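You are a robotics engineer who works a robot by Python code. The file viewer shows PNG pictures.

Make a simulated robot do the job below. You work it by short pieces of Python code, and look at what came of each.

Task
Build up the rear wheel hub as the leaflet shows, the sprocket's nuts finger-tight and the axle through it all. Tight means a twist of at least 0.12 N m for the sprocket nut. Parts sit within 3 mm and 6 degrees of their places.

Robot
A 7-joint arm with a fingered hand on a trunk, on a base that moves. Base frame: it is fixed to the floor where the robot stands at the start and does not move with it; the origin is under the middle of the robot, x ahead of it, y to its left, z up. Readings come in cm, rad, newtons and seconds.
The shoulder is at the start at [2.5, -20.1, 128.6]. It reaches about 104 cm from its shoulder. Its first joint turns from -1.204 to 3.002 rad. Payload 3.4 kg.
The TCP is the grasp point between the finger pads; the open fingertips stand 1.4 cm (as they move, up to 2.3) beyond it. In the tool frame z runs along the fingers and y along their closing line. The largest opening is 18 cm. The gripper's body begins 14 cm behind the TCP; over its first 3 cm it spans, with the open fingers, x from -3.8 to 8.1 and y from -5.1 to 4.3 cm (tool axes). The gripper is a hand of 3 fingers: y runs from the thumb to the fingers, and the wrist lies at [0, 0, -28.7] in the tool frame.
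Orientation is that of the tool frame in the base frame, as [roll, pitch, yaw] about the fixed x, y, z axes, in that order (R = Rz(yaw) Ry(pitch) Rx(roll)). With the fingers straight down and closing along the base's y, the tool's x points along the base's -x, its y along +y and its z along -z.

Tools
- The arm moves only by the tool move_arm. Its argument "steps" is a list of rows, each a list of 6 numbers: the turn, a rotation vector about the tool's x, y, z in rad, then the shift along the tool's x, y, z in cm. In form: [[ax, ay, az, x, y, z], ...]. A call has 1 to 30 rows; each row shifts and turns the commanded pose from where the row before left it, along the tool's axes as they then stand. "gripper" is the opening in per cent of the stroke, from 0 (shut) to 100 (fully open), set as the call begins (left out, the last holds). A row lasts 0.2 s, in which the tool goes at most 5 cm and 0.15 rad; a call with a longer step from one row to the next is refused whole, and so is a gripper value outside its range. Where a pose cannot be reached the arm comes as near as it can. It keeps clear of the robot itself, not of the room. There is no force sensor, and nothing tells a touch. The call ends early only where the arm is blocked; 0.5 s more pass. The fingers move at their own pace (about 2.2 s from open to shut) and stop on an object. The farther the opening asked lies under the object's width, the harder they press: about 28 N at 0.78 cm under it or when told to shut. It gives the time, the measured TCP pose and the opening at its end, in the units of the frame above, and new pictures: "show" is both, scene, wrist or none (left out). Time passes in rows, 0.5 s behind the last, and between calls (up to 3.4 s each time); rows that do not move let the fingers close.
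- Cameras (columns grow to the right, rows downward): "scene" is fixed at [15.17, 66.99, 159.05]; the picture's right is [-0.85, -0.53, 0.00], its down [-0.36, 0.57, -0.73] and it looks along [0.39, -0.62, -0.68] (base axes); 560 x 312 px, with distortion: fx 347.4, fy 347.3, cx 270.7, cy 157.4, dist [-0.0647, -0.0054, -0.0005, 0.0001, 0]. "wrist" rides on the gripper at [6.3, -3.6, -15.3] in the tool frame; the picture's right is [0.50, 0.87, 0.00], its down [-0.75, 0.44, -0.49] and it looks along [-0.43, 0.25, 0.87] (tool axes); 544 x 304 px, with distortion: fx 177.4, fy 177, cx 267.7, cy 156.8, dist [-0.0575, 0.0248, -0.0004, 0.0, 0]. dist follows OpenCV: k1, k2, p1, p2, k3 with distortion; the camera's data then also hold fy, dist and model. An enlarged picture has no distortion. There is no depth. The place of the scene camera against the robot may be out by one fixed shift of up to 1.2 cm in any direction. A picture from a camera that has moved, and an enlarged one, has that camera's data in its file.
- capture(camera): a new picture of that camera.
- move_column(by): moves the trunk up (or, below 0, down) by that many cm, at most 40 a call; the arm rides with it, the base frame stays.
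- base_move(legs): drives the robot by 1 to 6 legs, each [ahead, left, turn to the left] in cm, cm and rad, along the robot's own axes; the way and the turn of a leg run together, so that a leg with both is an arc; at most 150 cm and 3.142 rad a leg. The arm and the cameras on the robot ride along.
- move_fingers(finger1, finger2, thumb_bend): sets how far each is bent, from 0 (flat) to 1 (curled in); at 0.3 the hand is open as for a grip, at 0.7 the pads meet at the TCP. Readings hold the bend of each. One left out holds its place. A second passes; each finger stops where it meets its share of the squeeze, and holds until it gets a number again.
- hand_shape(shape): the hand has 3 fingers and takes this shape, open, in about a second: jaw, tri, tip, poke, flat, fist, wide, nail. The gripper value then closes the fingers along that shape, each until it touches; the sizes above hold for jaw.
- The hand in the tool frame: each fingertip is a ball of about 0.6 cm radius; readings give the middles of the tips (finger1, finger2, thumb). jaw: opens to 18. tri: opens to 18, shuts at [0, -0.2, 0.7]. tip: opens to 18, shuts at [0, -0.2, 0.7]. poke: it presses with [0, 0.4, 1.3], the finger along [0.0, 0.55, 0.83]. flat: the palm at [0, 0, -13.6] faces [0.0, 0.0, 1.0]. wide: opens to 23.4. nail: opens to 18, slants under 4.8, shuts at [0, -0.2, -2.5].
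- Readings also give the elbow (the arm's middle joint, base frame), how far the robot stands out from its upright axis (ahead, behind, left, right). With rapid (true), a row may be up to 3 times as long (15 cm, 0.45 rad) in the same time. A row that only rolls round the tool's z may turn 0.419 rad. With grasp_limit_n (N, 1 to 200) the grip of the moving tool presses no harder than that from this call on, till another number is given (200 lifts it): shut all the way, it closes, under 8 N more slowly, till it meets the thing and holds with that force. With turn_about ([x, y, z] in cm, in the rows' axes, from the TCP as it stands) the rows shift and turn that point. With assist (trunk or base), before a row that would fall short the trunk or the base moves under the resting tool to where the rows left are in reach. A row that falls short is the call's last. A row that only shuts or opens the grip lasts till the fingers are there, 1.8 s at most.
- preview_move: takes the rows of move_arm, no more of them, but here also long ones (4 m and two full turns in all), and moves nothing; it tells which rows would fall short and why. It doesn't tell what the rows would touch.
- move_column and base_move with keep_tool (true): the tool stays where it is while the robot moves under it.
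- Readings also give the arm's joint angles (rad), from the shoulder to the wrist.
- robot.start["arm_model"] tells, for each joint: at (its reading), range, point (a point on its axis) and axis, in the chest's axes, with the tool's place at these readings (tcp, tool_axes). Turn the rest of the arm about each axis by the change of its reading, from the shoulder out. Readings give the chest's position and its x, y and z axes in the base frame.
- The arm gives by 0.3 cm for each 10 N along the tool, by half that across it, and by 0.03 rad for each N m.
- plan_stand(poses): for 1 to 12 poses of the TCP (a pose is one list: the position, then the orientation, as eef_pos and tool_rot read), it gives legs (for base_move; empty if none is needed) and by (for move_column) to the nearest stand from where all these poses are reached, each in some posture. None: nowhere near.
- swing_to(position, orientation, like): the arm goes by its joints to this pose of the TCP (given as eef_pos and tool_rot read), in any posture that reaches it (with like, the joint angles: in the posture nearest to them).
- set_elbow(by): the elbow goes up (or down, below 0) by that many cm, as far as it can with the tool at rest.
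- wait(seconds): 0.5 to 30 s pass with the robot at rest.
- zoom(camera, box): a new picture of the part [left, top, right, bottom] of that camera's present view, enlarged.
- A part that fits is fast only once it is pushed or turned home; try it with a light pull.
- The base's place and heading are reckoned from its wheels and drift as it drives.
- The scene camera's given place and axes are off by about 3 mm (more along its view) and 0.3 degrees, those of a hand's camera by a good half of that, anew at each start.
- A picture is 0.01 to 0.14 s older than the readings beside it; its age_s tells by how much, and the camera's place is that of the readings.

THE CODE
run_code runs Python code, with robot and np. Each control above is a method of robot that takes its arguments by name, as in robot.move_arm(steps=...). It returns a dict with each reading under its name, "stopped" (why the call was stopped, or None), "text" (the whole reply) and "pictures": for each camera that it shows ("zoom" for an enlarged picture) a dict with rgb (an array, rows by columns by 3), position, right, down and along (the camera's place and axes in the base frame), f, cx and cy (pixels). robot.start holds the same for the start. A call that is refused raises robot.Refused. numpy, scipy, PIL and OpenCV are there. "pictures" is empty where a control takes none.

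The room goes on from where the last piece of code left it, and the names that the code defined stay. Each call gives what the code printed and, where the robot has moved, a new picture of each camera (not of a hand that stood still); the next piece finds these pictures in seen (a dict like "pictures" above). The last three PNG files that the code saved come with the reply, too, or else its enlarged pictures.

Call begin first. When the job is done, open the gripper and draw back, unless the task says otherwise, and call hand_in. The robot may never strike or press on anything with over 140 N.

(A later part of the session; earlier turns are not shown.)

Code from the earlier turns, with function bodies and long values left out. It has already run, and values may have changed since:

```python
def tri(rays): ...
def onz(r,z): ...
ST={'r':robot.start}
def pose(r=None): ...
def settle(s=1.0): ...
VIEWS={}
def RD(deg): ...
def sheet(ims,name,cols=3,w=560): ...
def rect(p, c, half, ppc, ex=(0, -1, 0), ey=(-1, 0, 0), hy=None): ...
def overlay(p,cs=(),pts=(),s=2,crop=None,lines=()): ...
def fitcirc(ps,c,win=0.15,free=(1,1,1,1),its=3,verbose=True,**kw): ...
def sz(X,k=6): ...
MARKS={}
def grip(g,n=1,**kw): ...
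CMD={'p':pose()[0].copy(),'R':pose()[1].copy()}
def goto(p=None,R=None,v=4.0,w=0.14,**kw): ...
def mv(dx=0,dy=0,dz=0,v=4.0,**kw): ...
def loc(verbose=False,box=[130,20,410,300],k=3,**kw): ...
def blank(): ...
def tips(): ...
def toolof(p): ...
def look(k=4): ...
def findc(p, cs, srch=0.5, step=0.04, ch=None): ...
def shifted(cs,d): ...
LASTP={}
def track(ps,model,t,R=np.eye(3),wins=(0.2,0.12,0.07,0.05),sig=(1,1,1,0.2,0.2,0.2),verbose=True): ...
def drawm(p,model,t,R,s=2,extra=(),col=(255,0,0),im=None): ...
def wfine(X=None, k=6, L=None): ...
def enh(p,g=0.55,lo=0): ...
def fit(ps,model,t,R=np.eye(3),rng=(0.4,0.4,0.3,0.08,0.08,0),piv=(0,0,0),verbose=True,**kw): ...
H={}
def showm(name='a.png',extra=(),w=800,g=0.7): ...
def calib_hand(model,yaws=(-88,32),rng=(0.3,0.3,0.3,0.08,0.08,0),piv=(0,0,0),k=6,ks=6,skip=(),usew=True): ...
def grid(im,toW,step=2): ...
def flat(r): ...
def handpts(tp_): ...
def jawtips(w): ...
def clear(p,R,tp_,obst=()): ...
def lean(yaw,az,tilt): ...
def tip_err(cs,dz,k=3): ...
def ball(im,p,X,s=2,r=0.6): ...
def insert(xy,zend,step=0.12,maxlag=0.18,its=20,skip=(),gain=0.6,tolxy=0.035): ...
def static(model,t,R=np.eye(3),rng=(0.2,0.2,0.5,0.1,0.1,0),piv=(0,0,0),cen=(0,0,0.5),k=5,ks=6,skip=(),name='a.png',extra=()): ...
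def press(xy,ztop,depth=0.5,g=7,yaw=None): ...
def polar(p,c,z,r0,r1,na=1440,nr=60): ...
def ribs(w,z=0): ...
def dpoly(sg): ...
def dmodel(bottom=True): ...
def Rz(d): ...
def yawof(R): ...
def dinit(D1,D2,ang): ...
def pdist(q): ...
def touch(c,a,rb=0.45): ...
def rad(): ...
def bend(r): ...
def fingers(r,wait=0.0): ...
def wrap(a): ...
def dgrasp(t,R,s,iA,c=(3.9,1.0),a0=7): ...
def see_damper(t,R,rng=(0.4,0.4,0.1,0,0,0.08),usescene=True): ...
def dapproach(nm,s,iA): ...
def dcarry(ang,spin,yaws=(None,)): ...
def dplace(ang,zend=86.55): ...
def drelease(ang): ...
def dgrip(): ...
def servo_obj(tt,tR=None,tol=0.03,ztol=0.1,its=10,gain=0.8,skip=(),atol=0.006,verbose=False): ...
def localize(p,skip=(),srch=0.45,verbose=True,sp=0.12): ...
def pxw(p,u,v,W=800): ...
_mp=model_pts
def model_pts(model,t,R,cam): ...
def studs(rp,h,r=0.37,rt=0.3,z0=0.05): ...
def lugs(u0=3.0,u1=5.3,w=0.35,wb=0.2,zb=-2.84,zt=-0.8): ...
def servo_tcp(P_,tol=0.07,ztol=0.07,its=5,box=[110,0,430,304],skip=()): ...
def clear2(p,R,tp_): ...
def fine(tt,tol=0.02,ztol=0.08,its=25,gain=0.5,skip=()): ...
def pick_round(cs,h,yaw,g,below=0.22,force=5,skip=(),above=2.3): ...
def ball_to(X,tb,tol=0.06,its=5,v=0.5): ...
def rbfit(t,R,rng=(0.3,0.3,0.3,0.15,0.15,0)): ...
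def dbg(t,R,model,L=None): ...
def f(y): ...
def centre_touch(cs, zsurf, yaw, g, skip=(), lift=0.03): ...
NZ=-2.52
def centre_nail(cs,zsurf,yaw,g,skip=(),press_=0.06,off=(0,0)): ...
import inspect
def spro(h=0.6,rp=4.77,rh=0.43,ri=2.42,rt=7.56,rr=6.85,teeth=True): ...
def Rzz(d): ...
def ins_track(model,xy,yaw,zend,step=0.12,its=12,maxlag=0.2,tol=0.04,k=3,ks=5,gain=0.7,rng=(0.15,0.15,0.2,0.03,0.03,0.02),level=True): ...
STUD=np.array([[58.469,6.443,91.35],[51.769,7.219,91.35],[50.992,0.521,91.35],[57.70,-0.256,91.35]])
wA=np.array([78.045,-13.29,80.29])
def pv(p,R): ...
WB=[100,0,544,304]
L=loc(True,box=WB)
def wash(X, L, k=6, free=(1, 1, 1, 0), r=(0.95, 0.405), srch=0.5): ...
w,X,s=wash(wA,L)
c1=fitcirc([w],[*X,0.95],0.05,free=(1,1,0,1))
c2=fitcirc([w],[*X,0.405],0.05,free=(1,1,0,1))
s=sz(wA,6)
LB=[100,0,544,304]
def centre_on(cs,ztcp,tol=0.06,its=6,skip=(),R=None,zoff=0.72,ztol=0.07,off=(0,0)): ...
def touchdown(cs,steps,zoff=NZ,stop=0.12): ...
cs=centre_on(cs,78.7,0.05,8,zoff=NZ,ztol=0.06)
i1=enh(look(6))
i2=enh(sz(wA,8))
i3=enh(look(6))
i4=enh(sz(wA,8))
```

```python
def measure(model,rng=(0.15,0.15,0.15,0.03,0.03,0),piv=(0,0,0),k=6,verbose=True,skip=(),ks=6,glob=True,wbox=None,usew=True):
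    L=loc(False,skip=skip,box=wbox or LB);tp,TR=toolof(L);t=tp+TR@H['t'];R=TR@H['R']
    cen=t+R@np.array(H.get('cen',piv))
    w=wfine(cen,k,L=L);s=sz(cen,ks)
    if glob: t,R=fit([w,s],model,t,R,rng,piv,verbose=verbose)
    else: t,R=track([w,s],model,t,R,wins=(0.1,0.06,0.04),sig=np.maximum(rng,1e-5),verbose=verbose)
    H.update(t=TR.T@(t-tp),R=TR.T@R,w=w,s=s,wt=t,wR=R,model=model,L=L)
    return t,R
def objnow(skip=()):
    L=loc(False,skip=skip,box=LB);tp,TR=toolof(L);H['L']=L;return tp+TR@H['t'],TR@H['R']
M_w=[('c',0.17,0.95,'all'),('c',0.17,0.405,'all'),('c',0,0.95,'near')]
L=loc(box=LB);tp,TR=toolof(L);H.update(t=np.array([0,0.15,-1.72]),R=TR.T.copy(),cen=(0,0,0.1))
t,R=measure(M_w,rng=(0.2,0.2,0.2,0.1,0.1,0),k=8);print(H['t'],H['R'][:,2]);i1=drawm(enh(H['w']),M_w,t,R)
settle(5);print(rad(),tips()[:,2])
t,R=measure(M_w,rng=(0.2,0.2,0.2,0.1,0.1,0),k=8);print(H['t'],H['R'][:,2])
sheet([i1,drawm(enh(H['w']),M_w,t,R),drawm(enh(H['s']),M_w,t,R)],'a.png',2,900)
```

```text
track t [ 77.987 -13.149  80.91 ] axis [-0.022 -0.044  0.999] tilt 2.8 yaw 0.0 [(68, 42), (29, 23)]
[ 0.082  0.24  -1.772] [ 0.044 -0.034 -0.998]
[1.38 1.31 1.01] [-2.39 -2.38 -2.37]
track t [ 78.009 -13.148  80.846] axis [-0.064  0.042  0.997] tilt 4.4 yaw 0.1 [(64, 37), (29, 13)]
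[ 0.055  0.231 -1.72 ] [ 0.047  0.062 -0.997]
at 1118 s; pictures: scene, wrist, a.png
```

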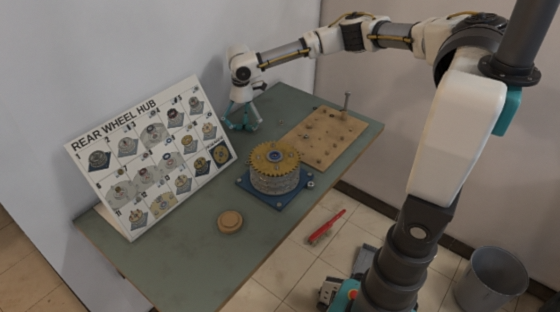

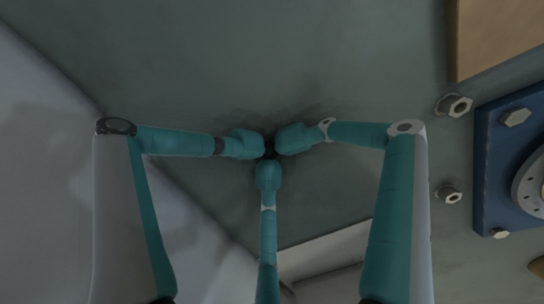

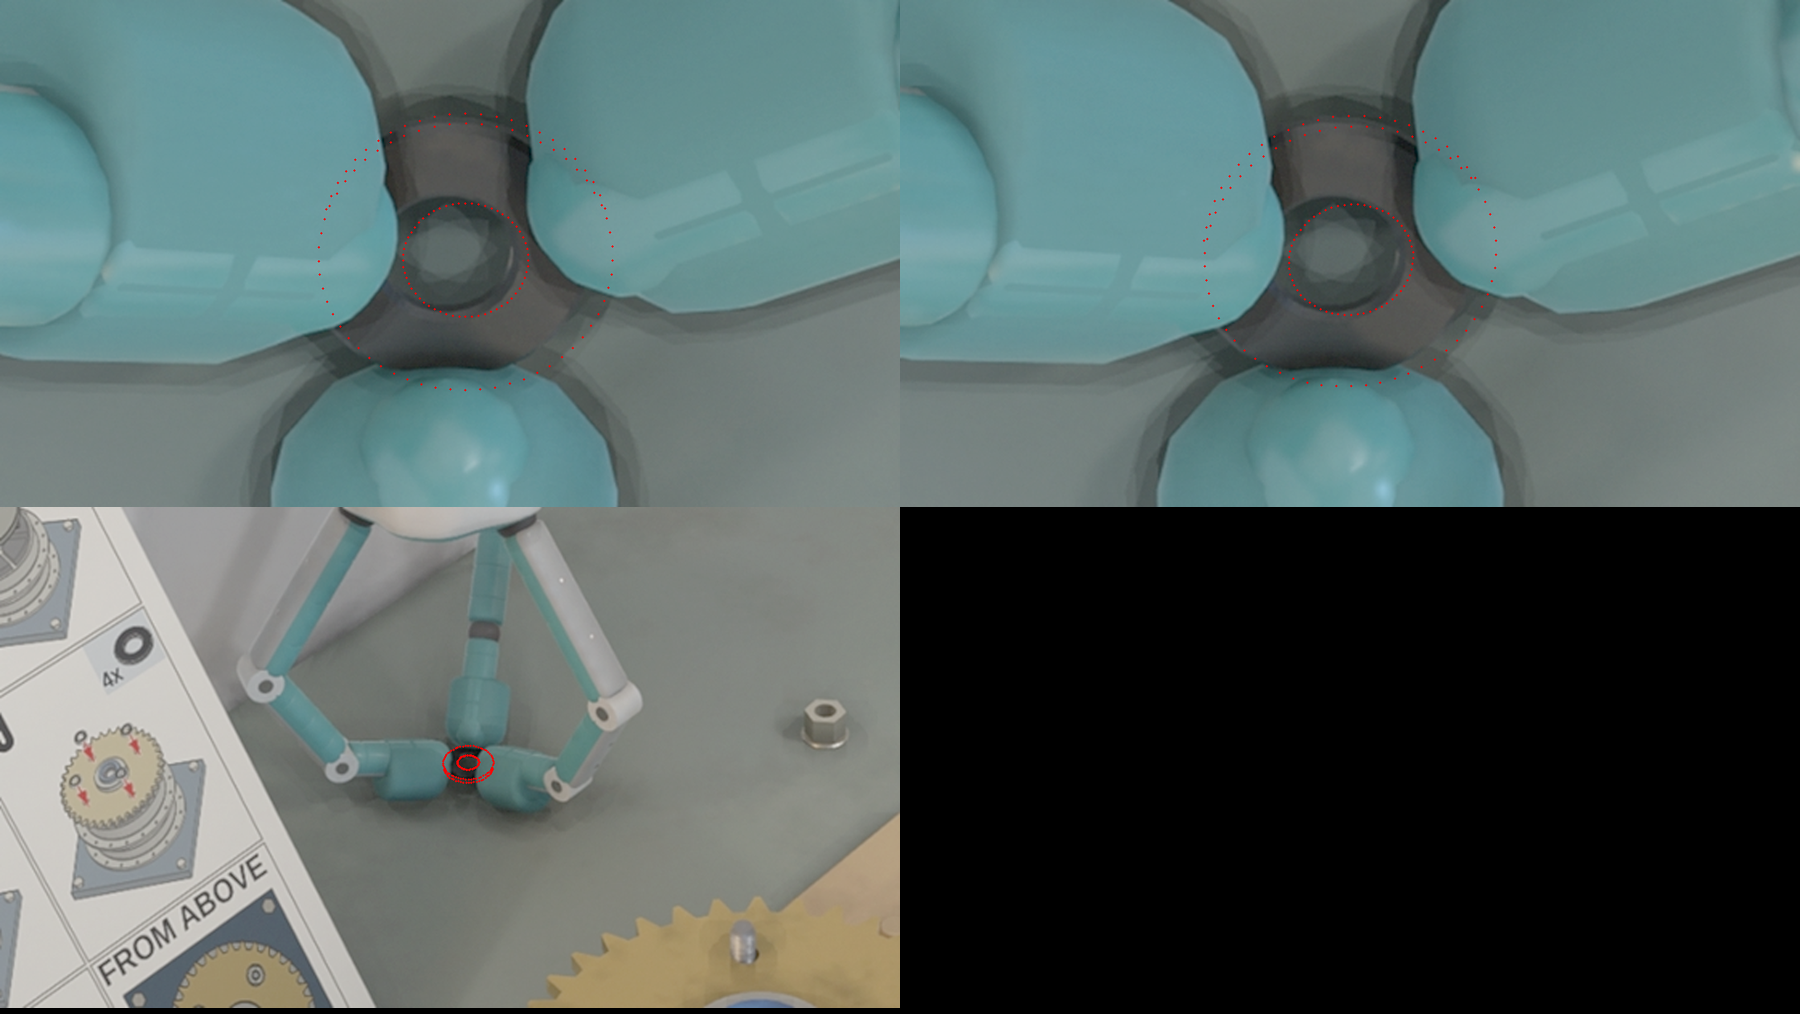

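```python
mv(dz=4,v=0.8);mv(dz=11,v=2.0);settle(0.5);print(rad(),CMD['p'])
goto([STUD[3][0],STUD[3][1]+0.2,93.5],RD(32),v=2.0);mv(dz=-2,v=1);settle(0.8);print(rad())
LB=[100,0,480,304]
t,R=measure(M_w,rng=(0.2,0.2,0.2,0.1,0.1,0),k=8,ks=8);print(H['t'],H['R'][:,2],H['L']['nloc'])
showm(w=950,extra=[(*STUD[3],0.295)])
```

```text
[1.44 1.31 1.01] [ 78.408 -12.881  94.047]
[1.44 1.29 1.01]
track t [57.442 -0.484 93.287] axis [ 0.06  -0.068  0.996] tilt 5.2 yaw 8.5 [(75, 70), (76, 66)]
[ 0.04   0.071 -1.704] [-0.008 -0.086 -0.996] 29
at 1126 s; pictures: scene, wrist, a.png
```

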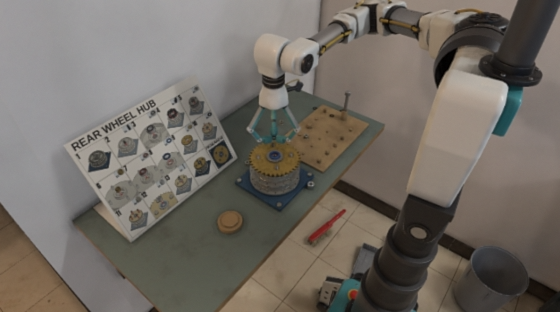

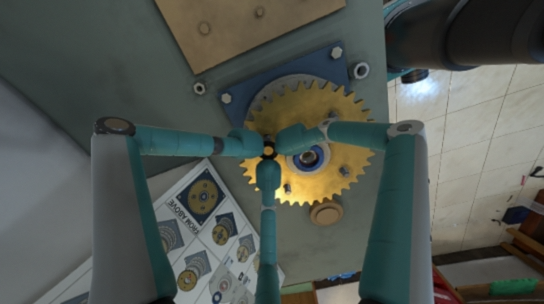

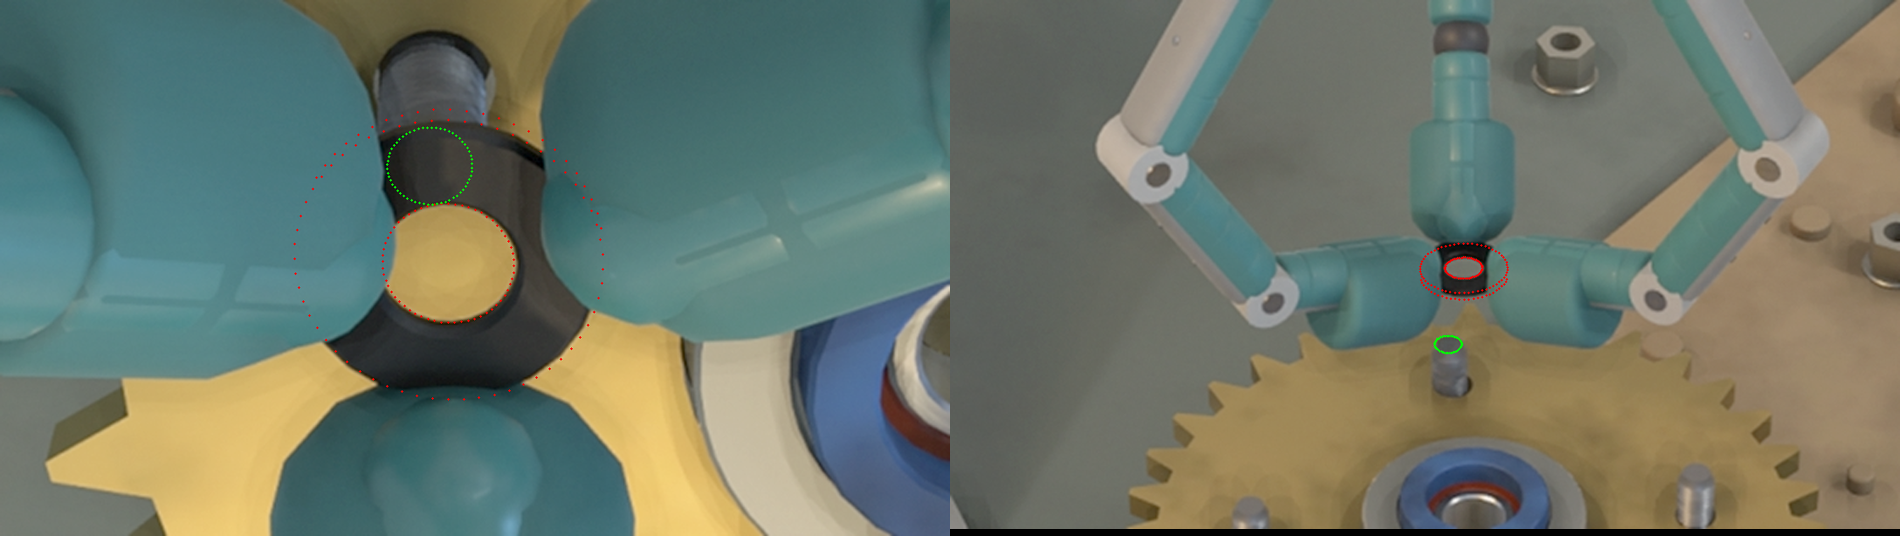

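```python
M_w=[('c',0,0.40,'all'),('c',0,0.96,'all')]
L=H['L'];tp,TR=toolof(L);H.update(t=TR.T@(t+[0,0,0.17]-tp),R=TR.T.copy(),cen=(0,0,0))
t,R=measure(M_w,rng=(0.1,0.1,0.1,0,0,0),k=8,ks=8);print(H['t'])
def go_obj(tt,v=0.8):
    t,R=objnow();mv(*(np.array(tt)-t),v=v)
go_obj([*STUD[3][:2],91.9]);settle(0.6);t,R=measure(M_w,rng=(0.1,0.1,0.1,0,0,0),k=8,ks=8);print(H['t'])
fine([*STUD[3][:2],91.58],tol=0.025,ztol=0.06,gain=0.7)
t,R=measure(M_w,rng=(0.1,0.1,0.1,0,0,0),k=8,ks=8,glob=False);print(H['t'])
showm(w=950,extra=[(*STUD[3],0.295)])
```

```text
track t [57.444 -0.492 93.455] axis [-0. -0.  1.] tilt 0.0 yaw -0.0 [(68, 67), (63, 37)]
[ 0.043  0.064 -1.873]
track t [57.723 -0.085 91.877] axis [-0.     0.001  1.   ] tilt 0.0 yaw -0.0 [(67, 50), (57, 47)]
[ 0.018  0.138 -1.909]
  fine 3 [ 0.018 -0.001  0.056]
track t [57.66  -0.261 91.516] axis [ 0.001 -0.001  1.   ] tilt 0.0 yaw 0.0 [(63, 40), (63, 44)]
[ 0.041  0.146 -1.899]
at 1132 s; pictures: scene, wrist, a.png
```

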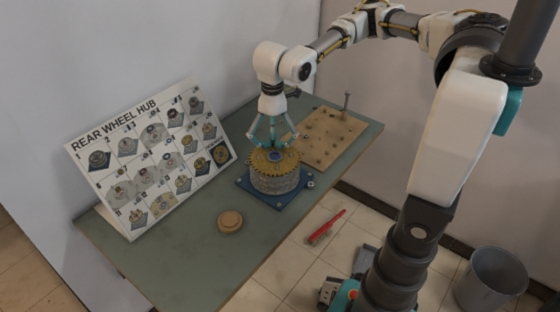

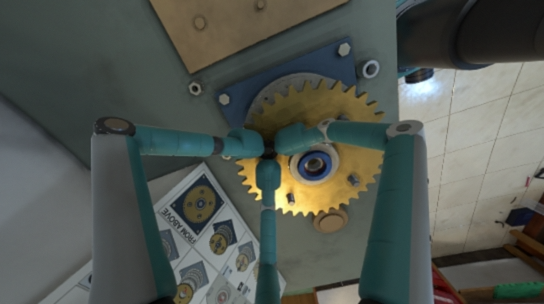

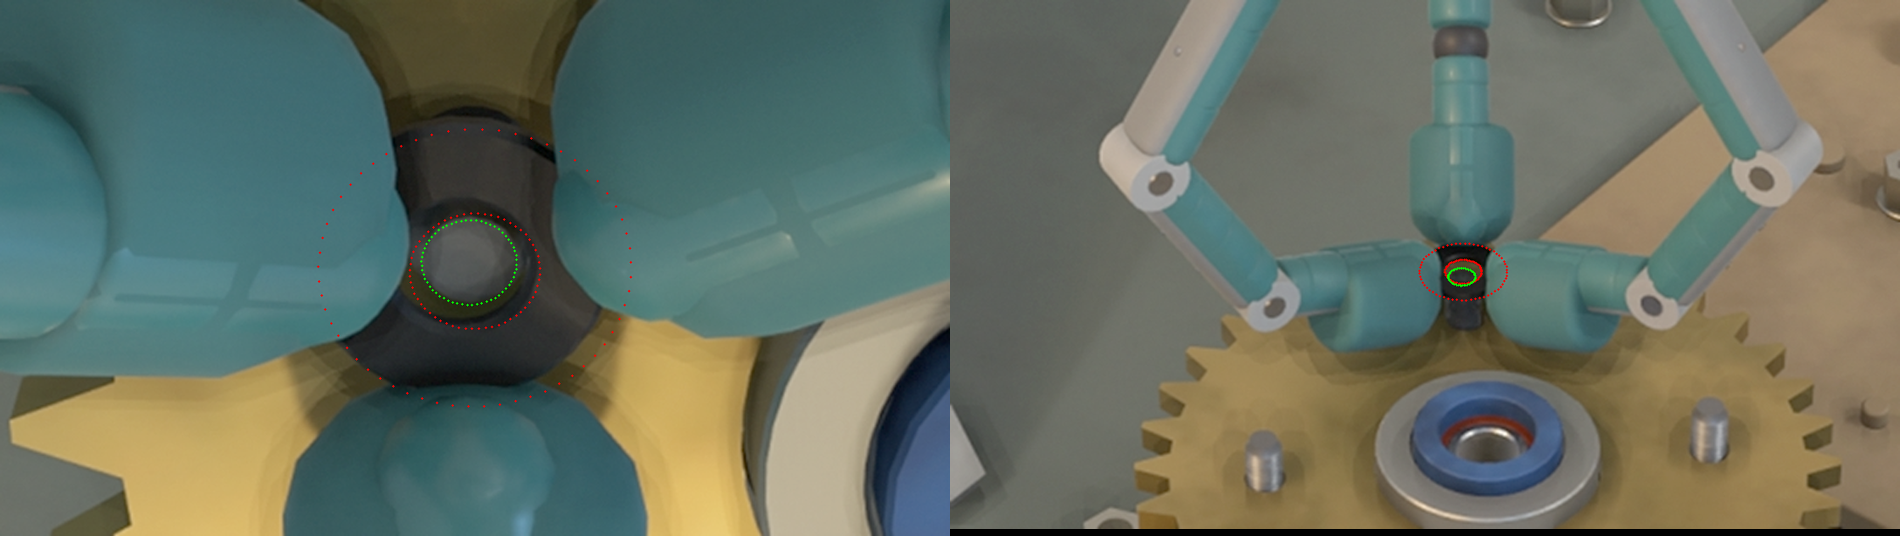

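```python
H['t']=np.array([0.043,0.064,-1.873])
def view(extra=(),k=10,ks=10,name='a.png',g=0.5,model=None):
    t,R=objnow();c=t+R@np.array(H['cen']);w=wfine(c,k,L=H['L']);s=sz(c,ks);model=model or H['model']
    print('  obj',t)
    ims=[drawm(enh(p,g),model,t,R,extra=extra) for p in (w,s)]
    if name: sheet(ims,name,2,950)
    return ims
fine([*STUD[3][:2],91.58],tol=0.02,ztol=0.06,gain=0.7)
view([(*STUD[3],0.295)]);
```

```text
fine 12 [ 0.01  -0.015  0.031]
  obj [57.69  -0.241 91.549]
at 1147 s; pictures: scene, wrist, a.png
```

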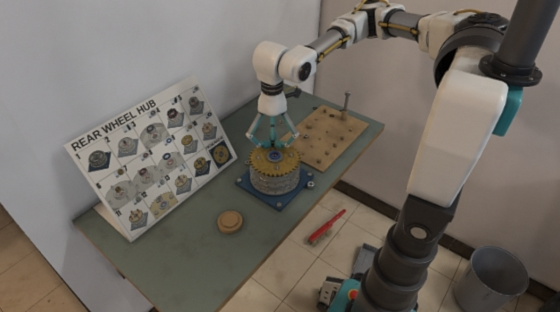

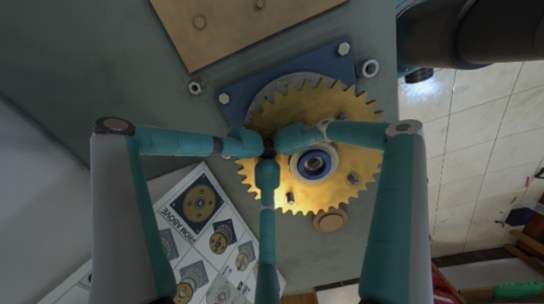

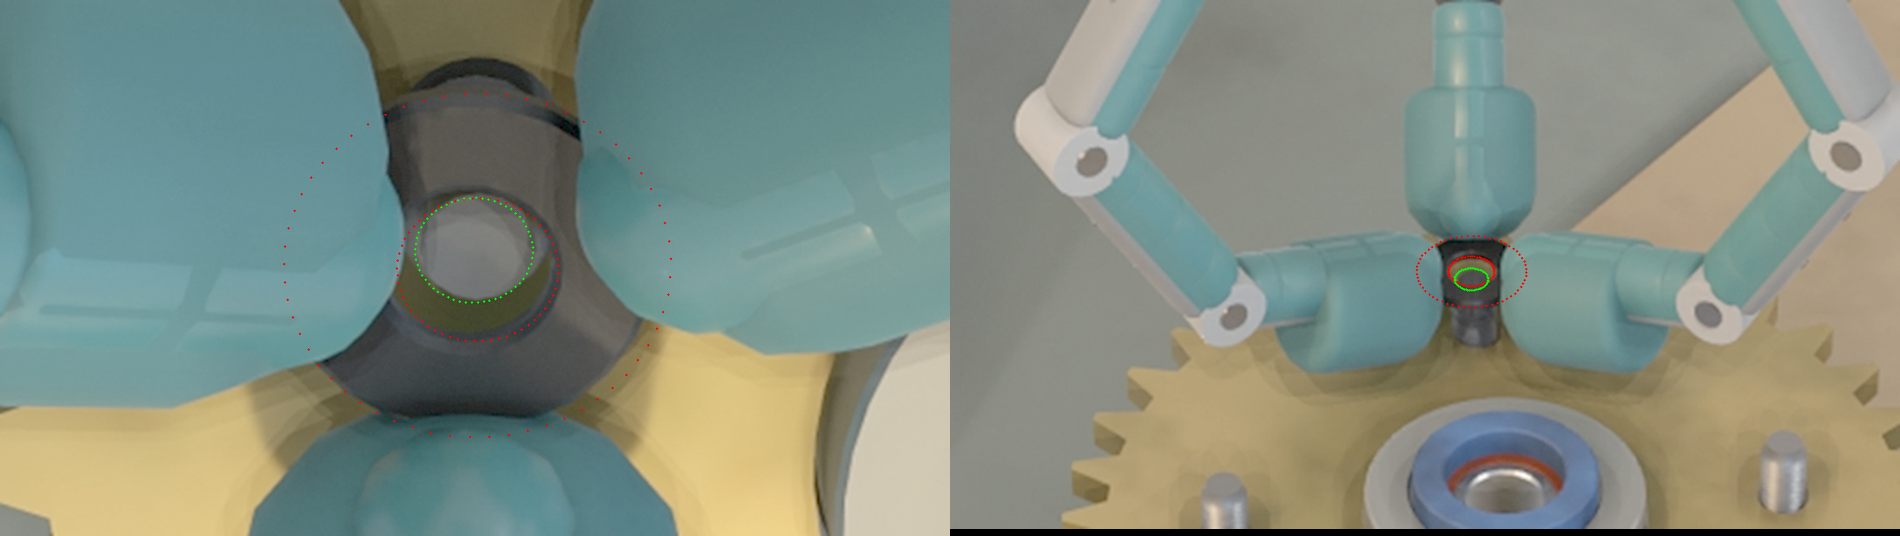

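```python
insert(STUD[3][:2]+[0.005,0.005],91.0,step=0.12,its=12)
view([(*STUD[3],0.295)]);print(rad(),tips()[:,2])
```

```text
ins 0 obj [57.69  -0.241 91.549] exy [ 0.015 -0.01 ] lag 0.00
  ins 1 obj [57.74  -0.256 91.533] exy [-0.035  0.005] lag 0.10
  ins 2 obj [57.678 -0.25  91.421] exy [ 0.027 -0.001] lag 0.11
  ins 3 obj [57.679 -0.256 91.219] exy [0.026 0.005] lag 0.03
  ins 4 obj [57.696 -0.23  91.131] exy [ 0.009 -0.021] lag 0.06
  ins 5 obj [57.656 -0.285 91.024] exy [0.049 0.034] lag 0.08
  ins 6 obj [57.739 -0.207 90.982] exy [-0.034 -0.044] lag 0.10
  obj [57.74  -0.207 90.982]
[1.38 1.24 1.02] [-2.43 -2.41 -2.47]
at 1153 s; pictures: scene, wrist, a.png
```

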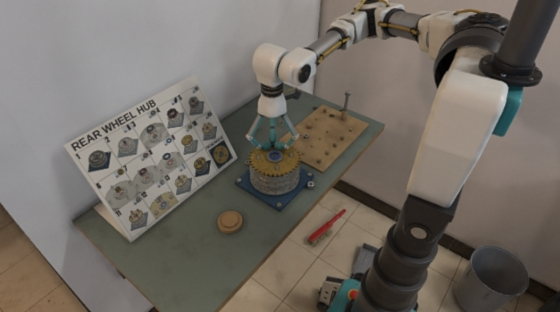

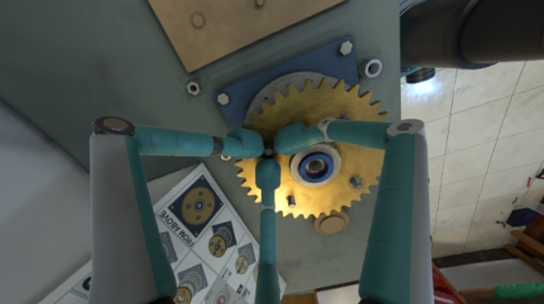

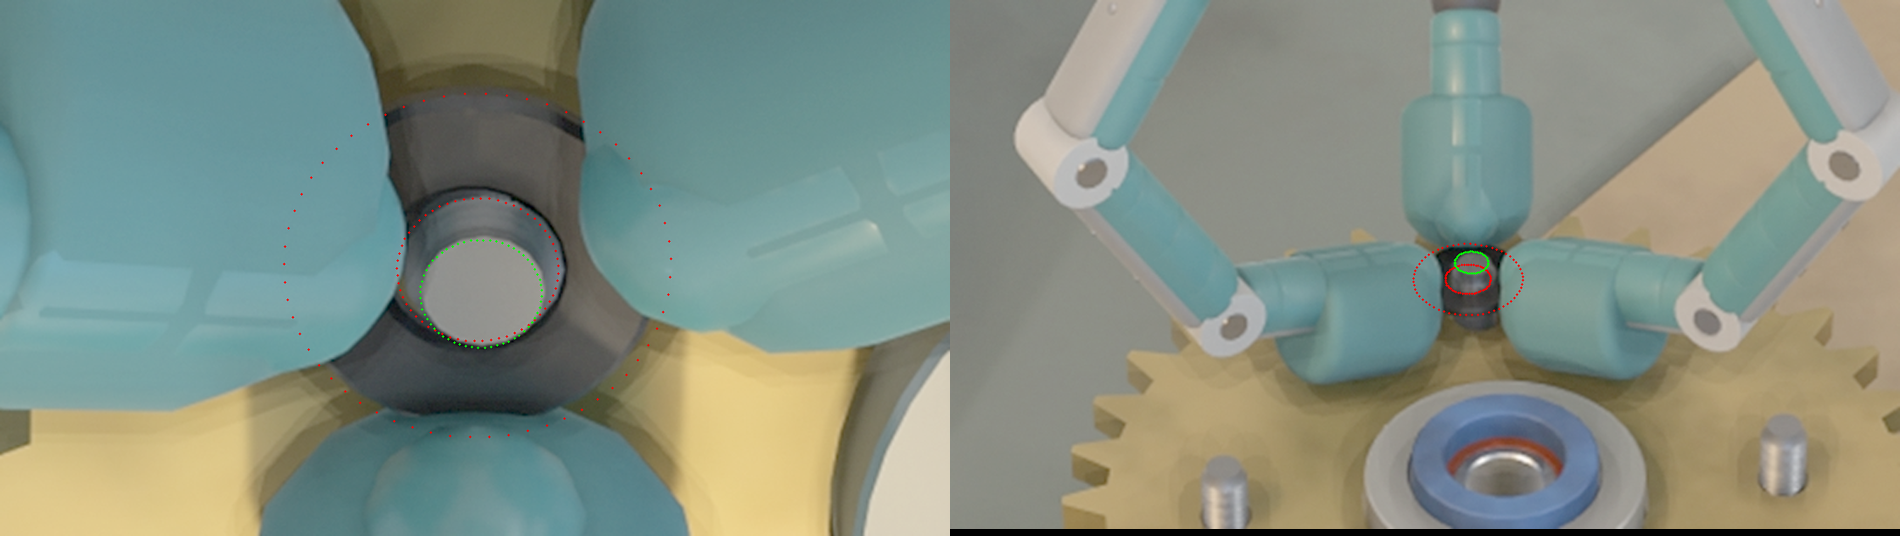

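```python
mv(-0.02,-0.025,-0.5,v=0.25);settle(0.5);print(objnow()[0]);grip(14);settle(1.0);mv(dz=2.5,v=1.0);settle(0.6)
L=loc(box=LB);X=np.r_[STUD[3][:2],90.25];w=wfine(X,8,L=L);s=sz(X,10)
sheet([overlay(enh(p,0.7),[(*STUD[3][:2],90.23,0.96),(*STUD[3],0.295)]) for p in (w,s)],'a.png',2,950)
```

```text
[57.7   -0.252 90.435]
at 1158 s; pictures: scene, wrist, a.png
```

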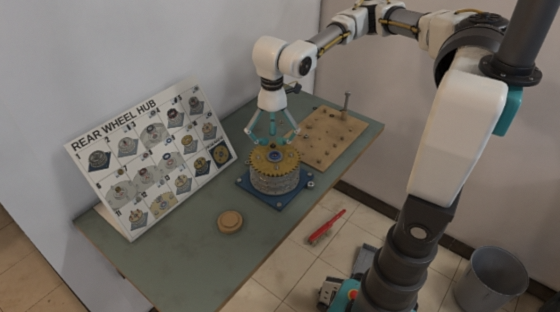

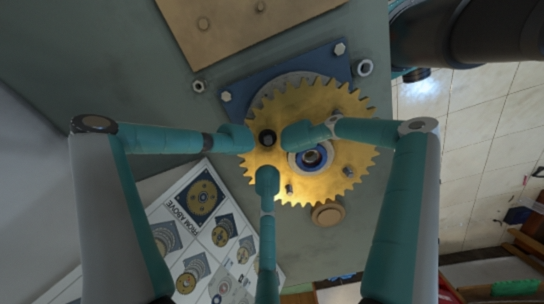

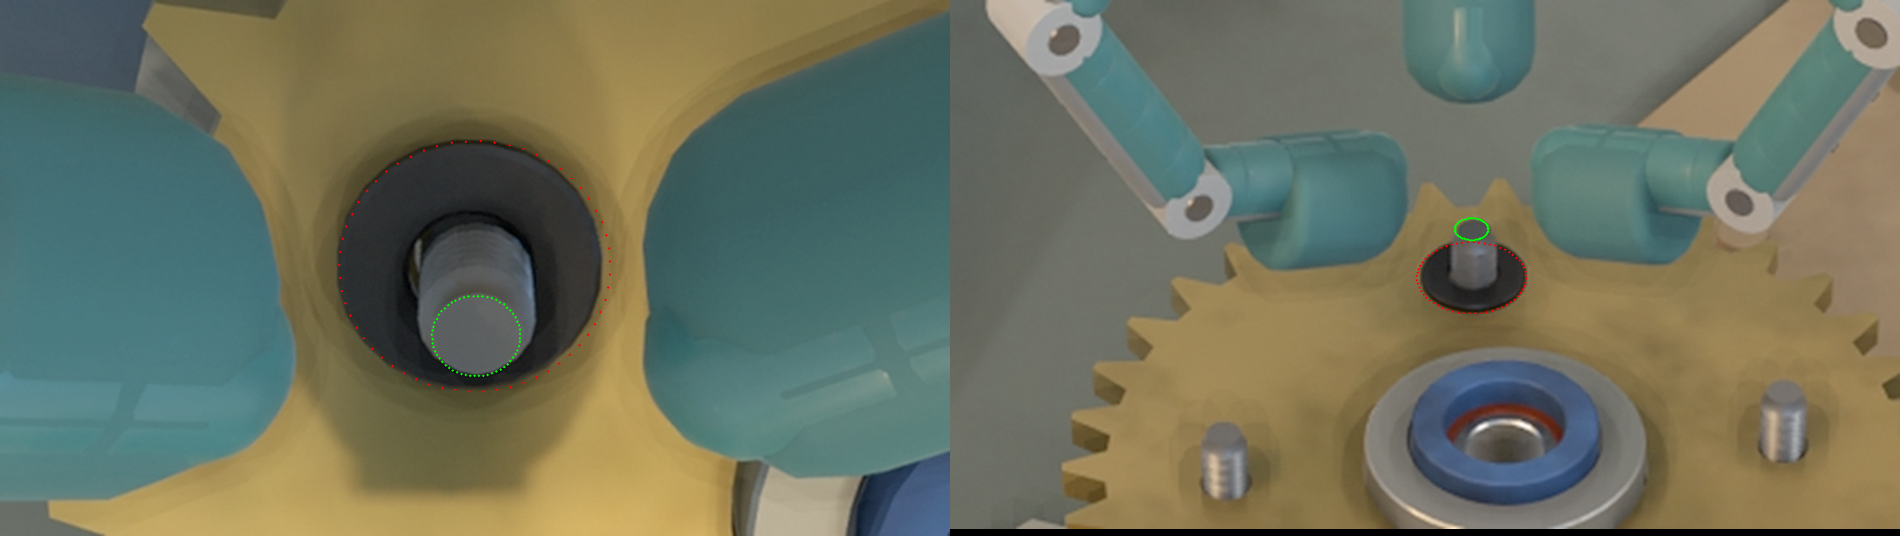

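```python
mv(dz=8,v=3);grip(16);goto([56,-34,99],RD(32),v=4);settle(1)
L=loc(True,box=[60,0,480,304]);print(ST['r']['joint angles'] if 'joint angles' in ST['r'] else ST['r'].keys())
VIEWS['e0']=L
s=sz((54,-37,82),5);VIEWS['e0s']=s
ims=[]
for p in [L,s]+[VIEWS[k] for k in ('p0','p1','p2','p3','p4','q0')]:
    im,toW=rect(p,(55,-37,80.9),13,24);ims.append(grid(im,toW))
sheet(ims,'a.png',4,480);sheet([s],'b.png',1,1200)
```

```text
loc n=28 (b2,collar,nut4,nut3,nut1,nut2,wB,wC,wD) med 0.13 px d [-0.131  0.191 -0.051] [-0.836 -0.233  1.258]
[1.431, 1.436, -1.412, 2.136, 1.553, -1.593, -1.44]
at 1164 s; pictures: scene, wrist, a.png, b.png
```

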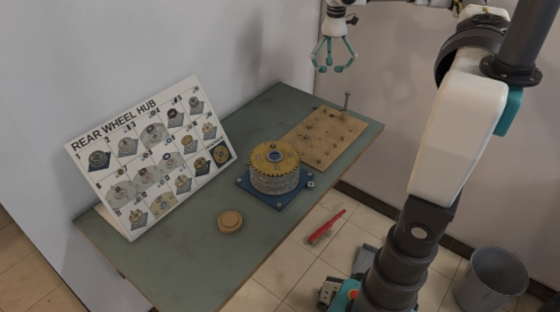

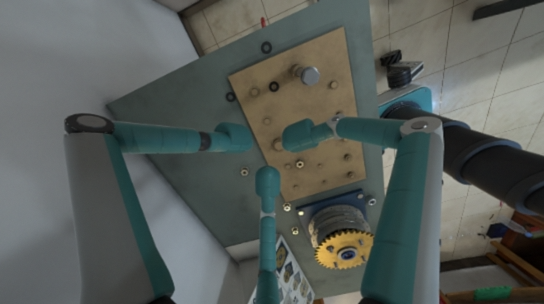

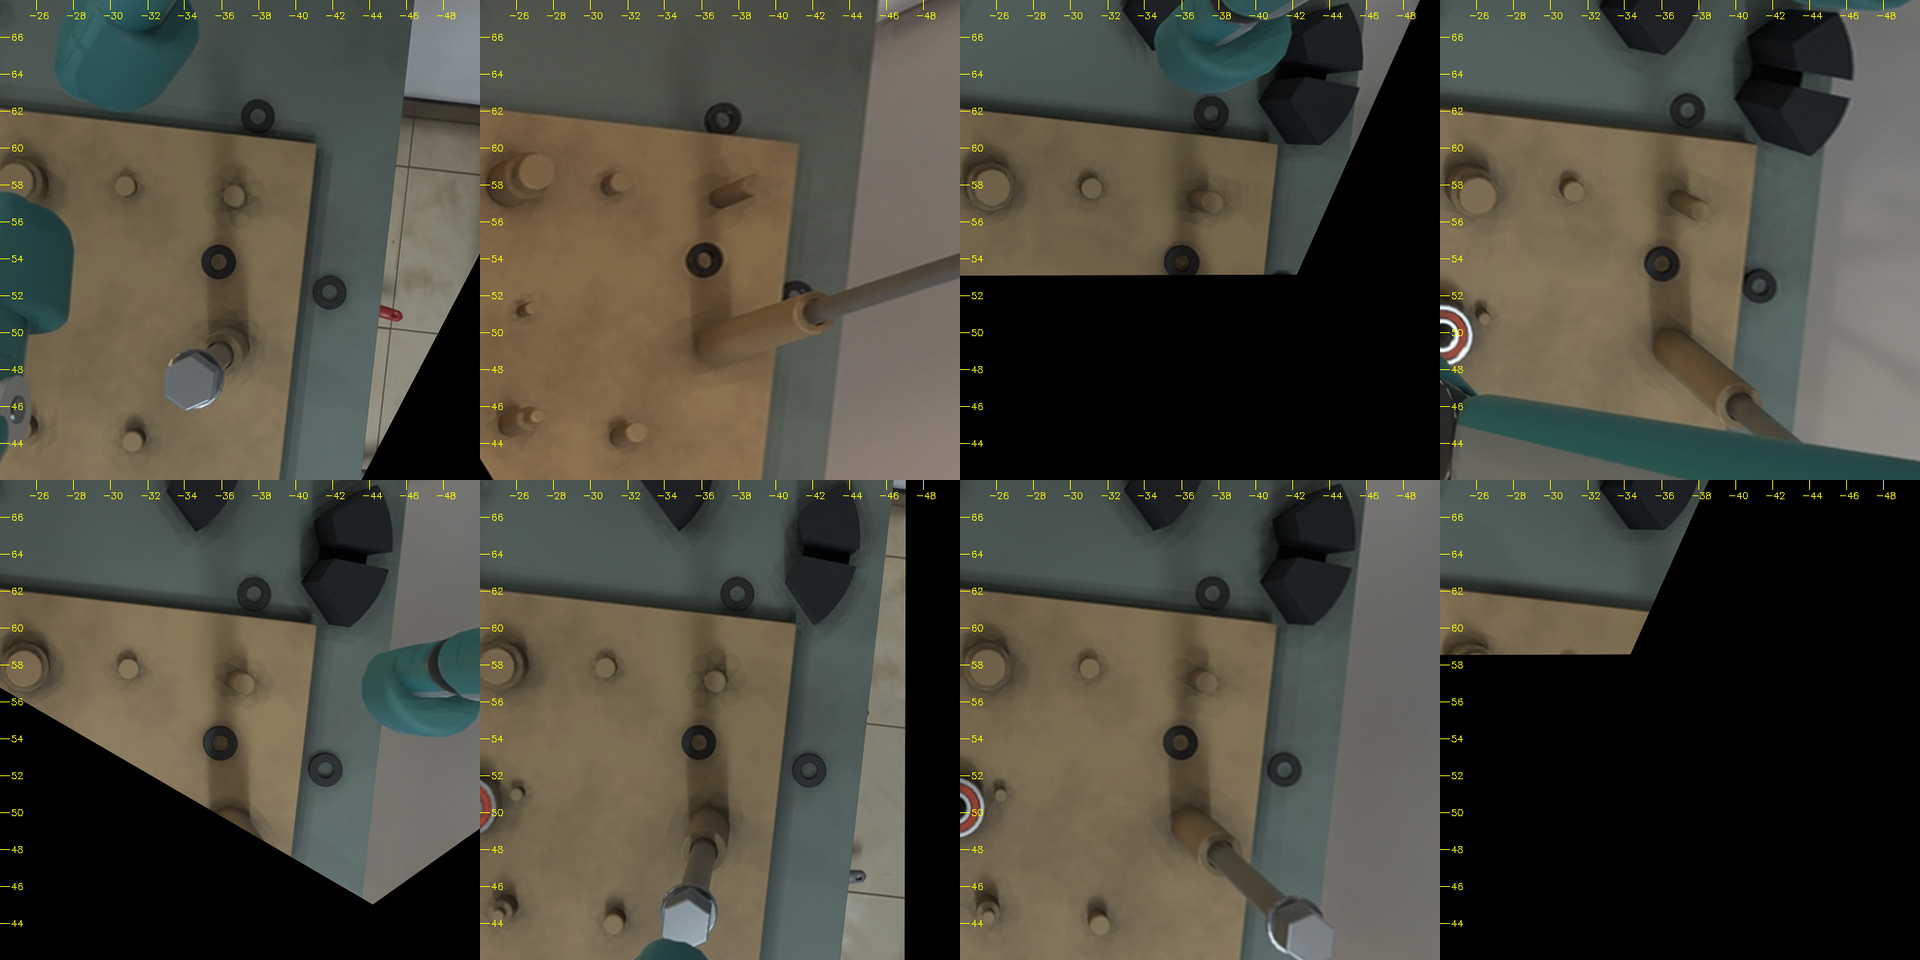

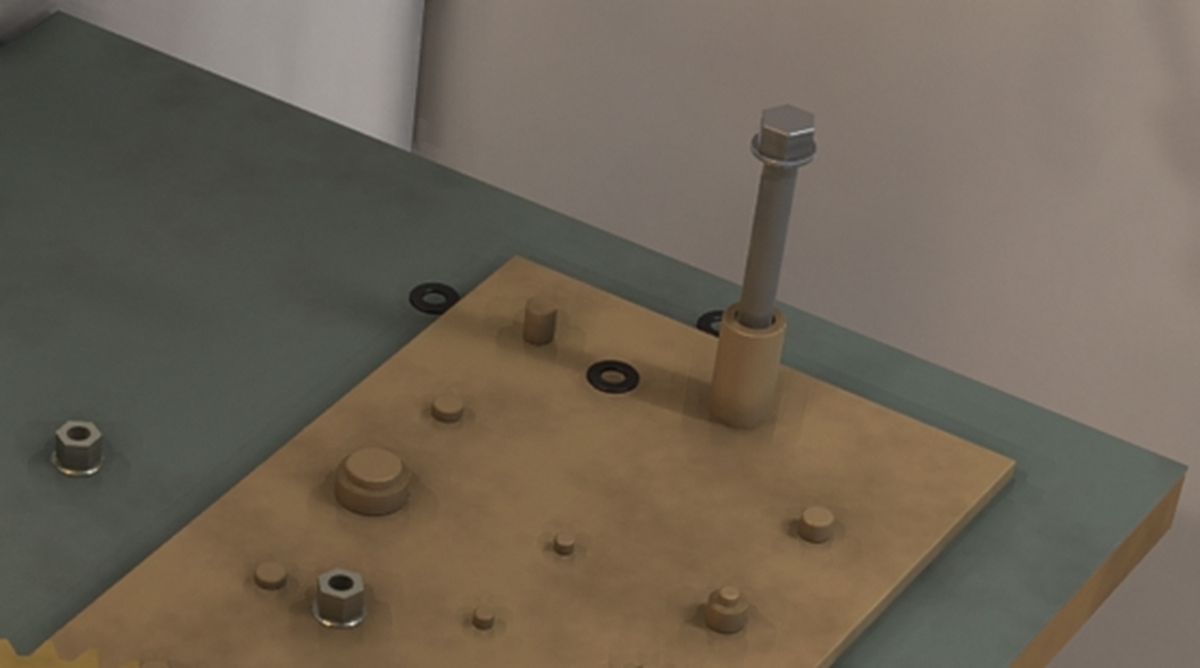

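```python
L=VIEWS['e0'];s=VIEWS['e0s']
w=wfine((49.3,-36.7,90),5,L=L);s2=sz((49.3,-36.7,88),6)
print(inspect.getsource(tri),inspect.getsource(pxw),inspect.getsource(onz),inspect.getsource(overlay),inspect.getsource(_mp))
VIEWS['ax_w']=w;VIEWS['ax_s']=s2
sheet([w,s2],'a.png',2,950);print(w['rgb'].shape,s2['rgb'].shape)
```

```text
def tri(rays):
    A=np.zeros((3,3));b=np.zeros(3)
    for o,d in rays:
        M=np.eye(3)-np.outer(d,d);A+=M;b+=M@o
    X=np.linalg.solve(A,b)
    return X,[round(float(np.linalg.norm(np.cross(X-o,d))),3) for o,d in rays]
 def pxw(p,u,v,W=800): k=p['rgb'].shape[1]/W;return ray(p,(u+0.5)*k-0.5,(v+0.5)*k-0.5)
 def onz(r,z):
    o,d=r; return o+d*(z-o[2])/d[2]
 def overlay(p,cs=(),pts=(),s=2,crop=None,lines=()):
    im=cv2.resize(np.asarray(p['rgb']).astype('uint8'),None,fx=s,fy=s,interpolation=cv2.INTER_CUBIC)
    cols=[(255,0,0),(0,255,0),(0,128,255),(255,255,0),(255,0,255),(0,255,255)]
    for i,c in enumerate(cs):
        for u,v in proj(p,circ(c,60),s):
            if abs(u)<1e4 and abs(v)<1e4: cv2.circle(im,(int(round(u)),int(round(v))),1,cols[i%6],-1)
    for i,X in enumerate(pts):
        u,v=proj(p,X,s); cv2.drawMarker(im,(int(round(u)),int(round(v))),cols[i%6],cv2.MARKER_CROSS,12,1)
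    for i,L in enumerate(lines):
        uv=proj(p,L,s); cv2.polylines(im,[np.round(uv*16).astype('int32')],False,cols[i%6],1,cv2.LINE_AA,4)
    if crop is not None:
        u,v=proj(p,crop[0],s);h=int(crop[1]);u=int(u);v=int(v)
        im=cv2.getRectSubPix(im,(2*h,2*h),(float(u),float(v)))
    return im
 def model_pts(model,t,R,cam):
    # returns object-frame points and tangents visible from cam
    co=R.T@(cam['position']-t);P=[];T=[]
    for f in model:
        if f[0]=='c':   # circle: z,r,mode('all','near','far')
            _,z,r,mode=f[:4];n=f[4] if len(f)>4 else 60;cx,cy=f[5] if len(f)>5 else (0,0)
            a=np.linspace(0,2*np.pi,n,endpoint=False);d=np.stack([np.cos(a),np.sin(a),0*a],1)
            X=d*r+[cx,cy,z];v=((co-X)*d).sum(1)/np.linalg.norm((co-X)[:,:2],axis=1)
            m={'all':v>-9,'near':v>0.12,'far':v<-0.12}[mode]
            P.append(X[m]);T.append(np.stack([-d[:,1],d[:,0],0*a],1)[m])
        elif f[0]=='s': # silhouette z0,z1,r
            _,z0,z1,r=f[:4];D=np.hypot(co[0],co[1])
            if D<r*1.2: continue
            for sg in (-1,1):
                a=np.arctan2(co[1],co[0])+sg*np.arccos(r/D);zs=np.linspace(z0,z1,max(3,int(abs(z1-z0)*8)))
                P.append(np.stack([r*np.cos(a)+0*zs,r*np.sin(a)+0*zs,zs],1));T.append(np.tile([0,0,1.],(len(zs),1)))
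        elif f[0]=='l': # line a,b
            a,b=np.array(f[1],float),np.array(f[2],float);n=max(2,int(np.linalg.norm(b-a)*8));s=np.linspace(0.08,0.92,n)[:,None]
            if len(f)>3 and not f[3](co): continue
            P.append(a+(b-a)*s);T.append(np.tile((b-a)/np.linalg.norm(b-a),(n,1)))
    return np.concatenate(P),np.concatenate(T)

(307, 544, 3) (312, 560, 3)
at 1164 s; pictures: a.png
```

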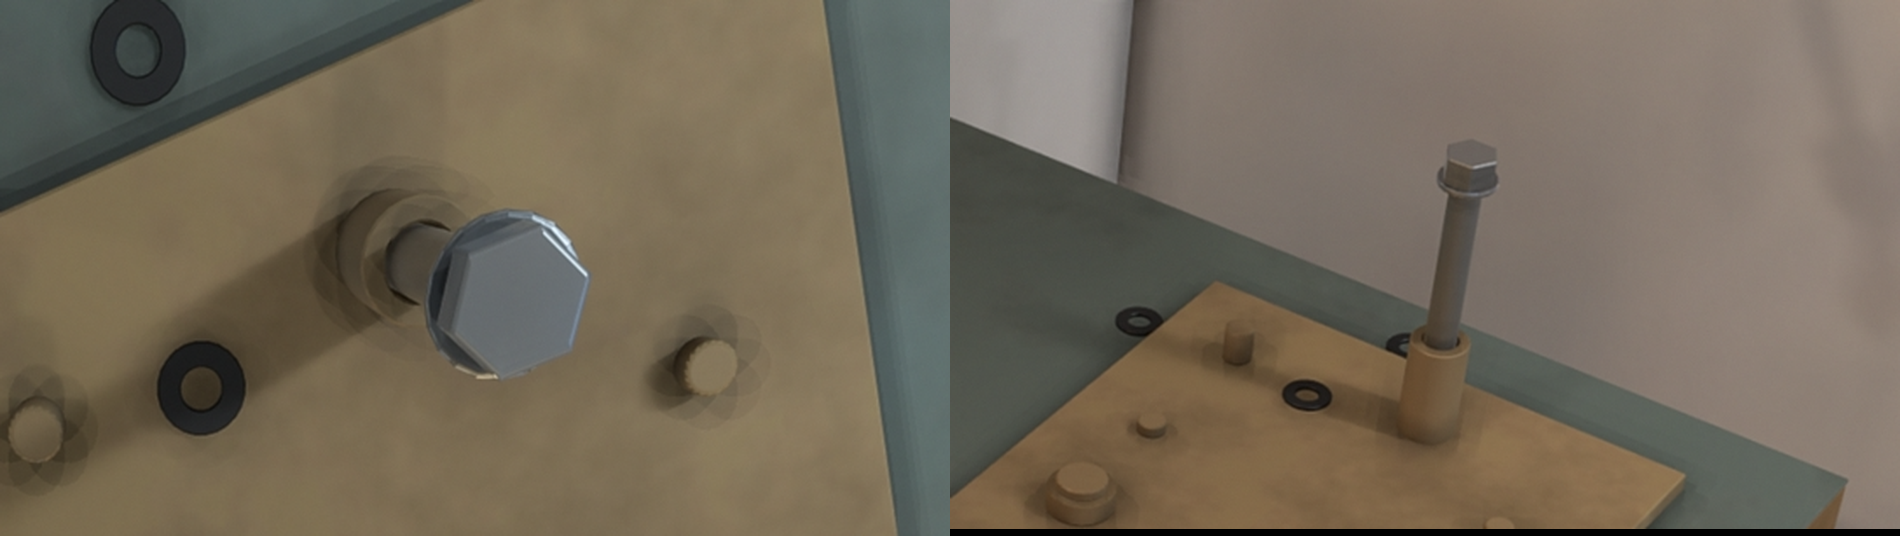

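```python
w,s2=VIEWS['ax_w'],VIEWS['ax_s']
AX,e=tri([pxw(w,520,301,950),pxw(s2,1471-950,152,950)]);print('head top',AX,e)
HO,e=tri([pxw(w,426,263,950),pxw(s2,1441-950,340,950)]);print('holder top',HO,e)
hexv=[onz(pxw(w,u,v,950),AX[2]) for u,v in [(470,252),(538,227),(586,276),(570,344),(501,375),(453,325)]]
hexv=np.array(hexv);c=hexv.mean(0);print(c,np.linalg.norm(hexv-c,axis=1),np.degrees(np.arctan2(*(hexv-c)[:,1::-1].T))%60)
fl=fitcirc([w,s2],[AX[0],AX[1],AX[2]-1.25,1.1],0.12);ho=fitcirc([w,s2],[*HO,1.1],0.12)
PG,e=tri([pxw(w,36,432,950),pxw(s2,1238-950,328,950)]);print('peg',PG,e)
a=onz(pxw(w,0,212,950),80.92);b=onz(pxw(w,474,0,950),80.92);print('board edge -y',a,b)
L=VIEWS['e0'];im,toW=rect(L,(57,-40,80.92),8,55);im=grid(im,toW,1)
im2,toW2=rect(L,(57,-40,80.2),8,55);im2=grid(im2,toW2,1)
sheet([im,im2,overlay(w,[fl,ho],[AX]),overlay(s2,[fl,ho],[AX])],'a.png',2,880)
```

```text
head top [ 49.247 -36.477  92.912] [0.015, 0.015]
holder top [ 49.169 -36.402  85.033] [0.001, 0.001]
[ 49.235 -36.488  92.912] [0.93  0.886 0.894 0.919 0.935 0.909] [53.422 53.67  51.674 56.706 53.633 51.371]
circle [ 49.197 -36.411  91.72    1.067] n 93 inl 54 med 0.013
circle [ 49.198 -36.426  84.959   1.111] n 100 inl 66 med 0.017
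peg [ 57.206 -36.848  82.337] [0.051, 0.051]
board edge -y [ 55.888 -40.689  80.92 ] [ 46.114 -39.585  80.92 ]
at 1164 s; pictures: a.png
```

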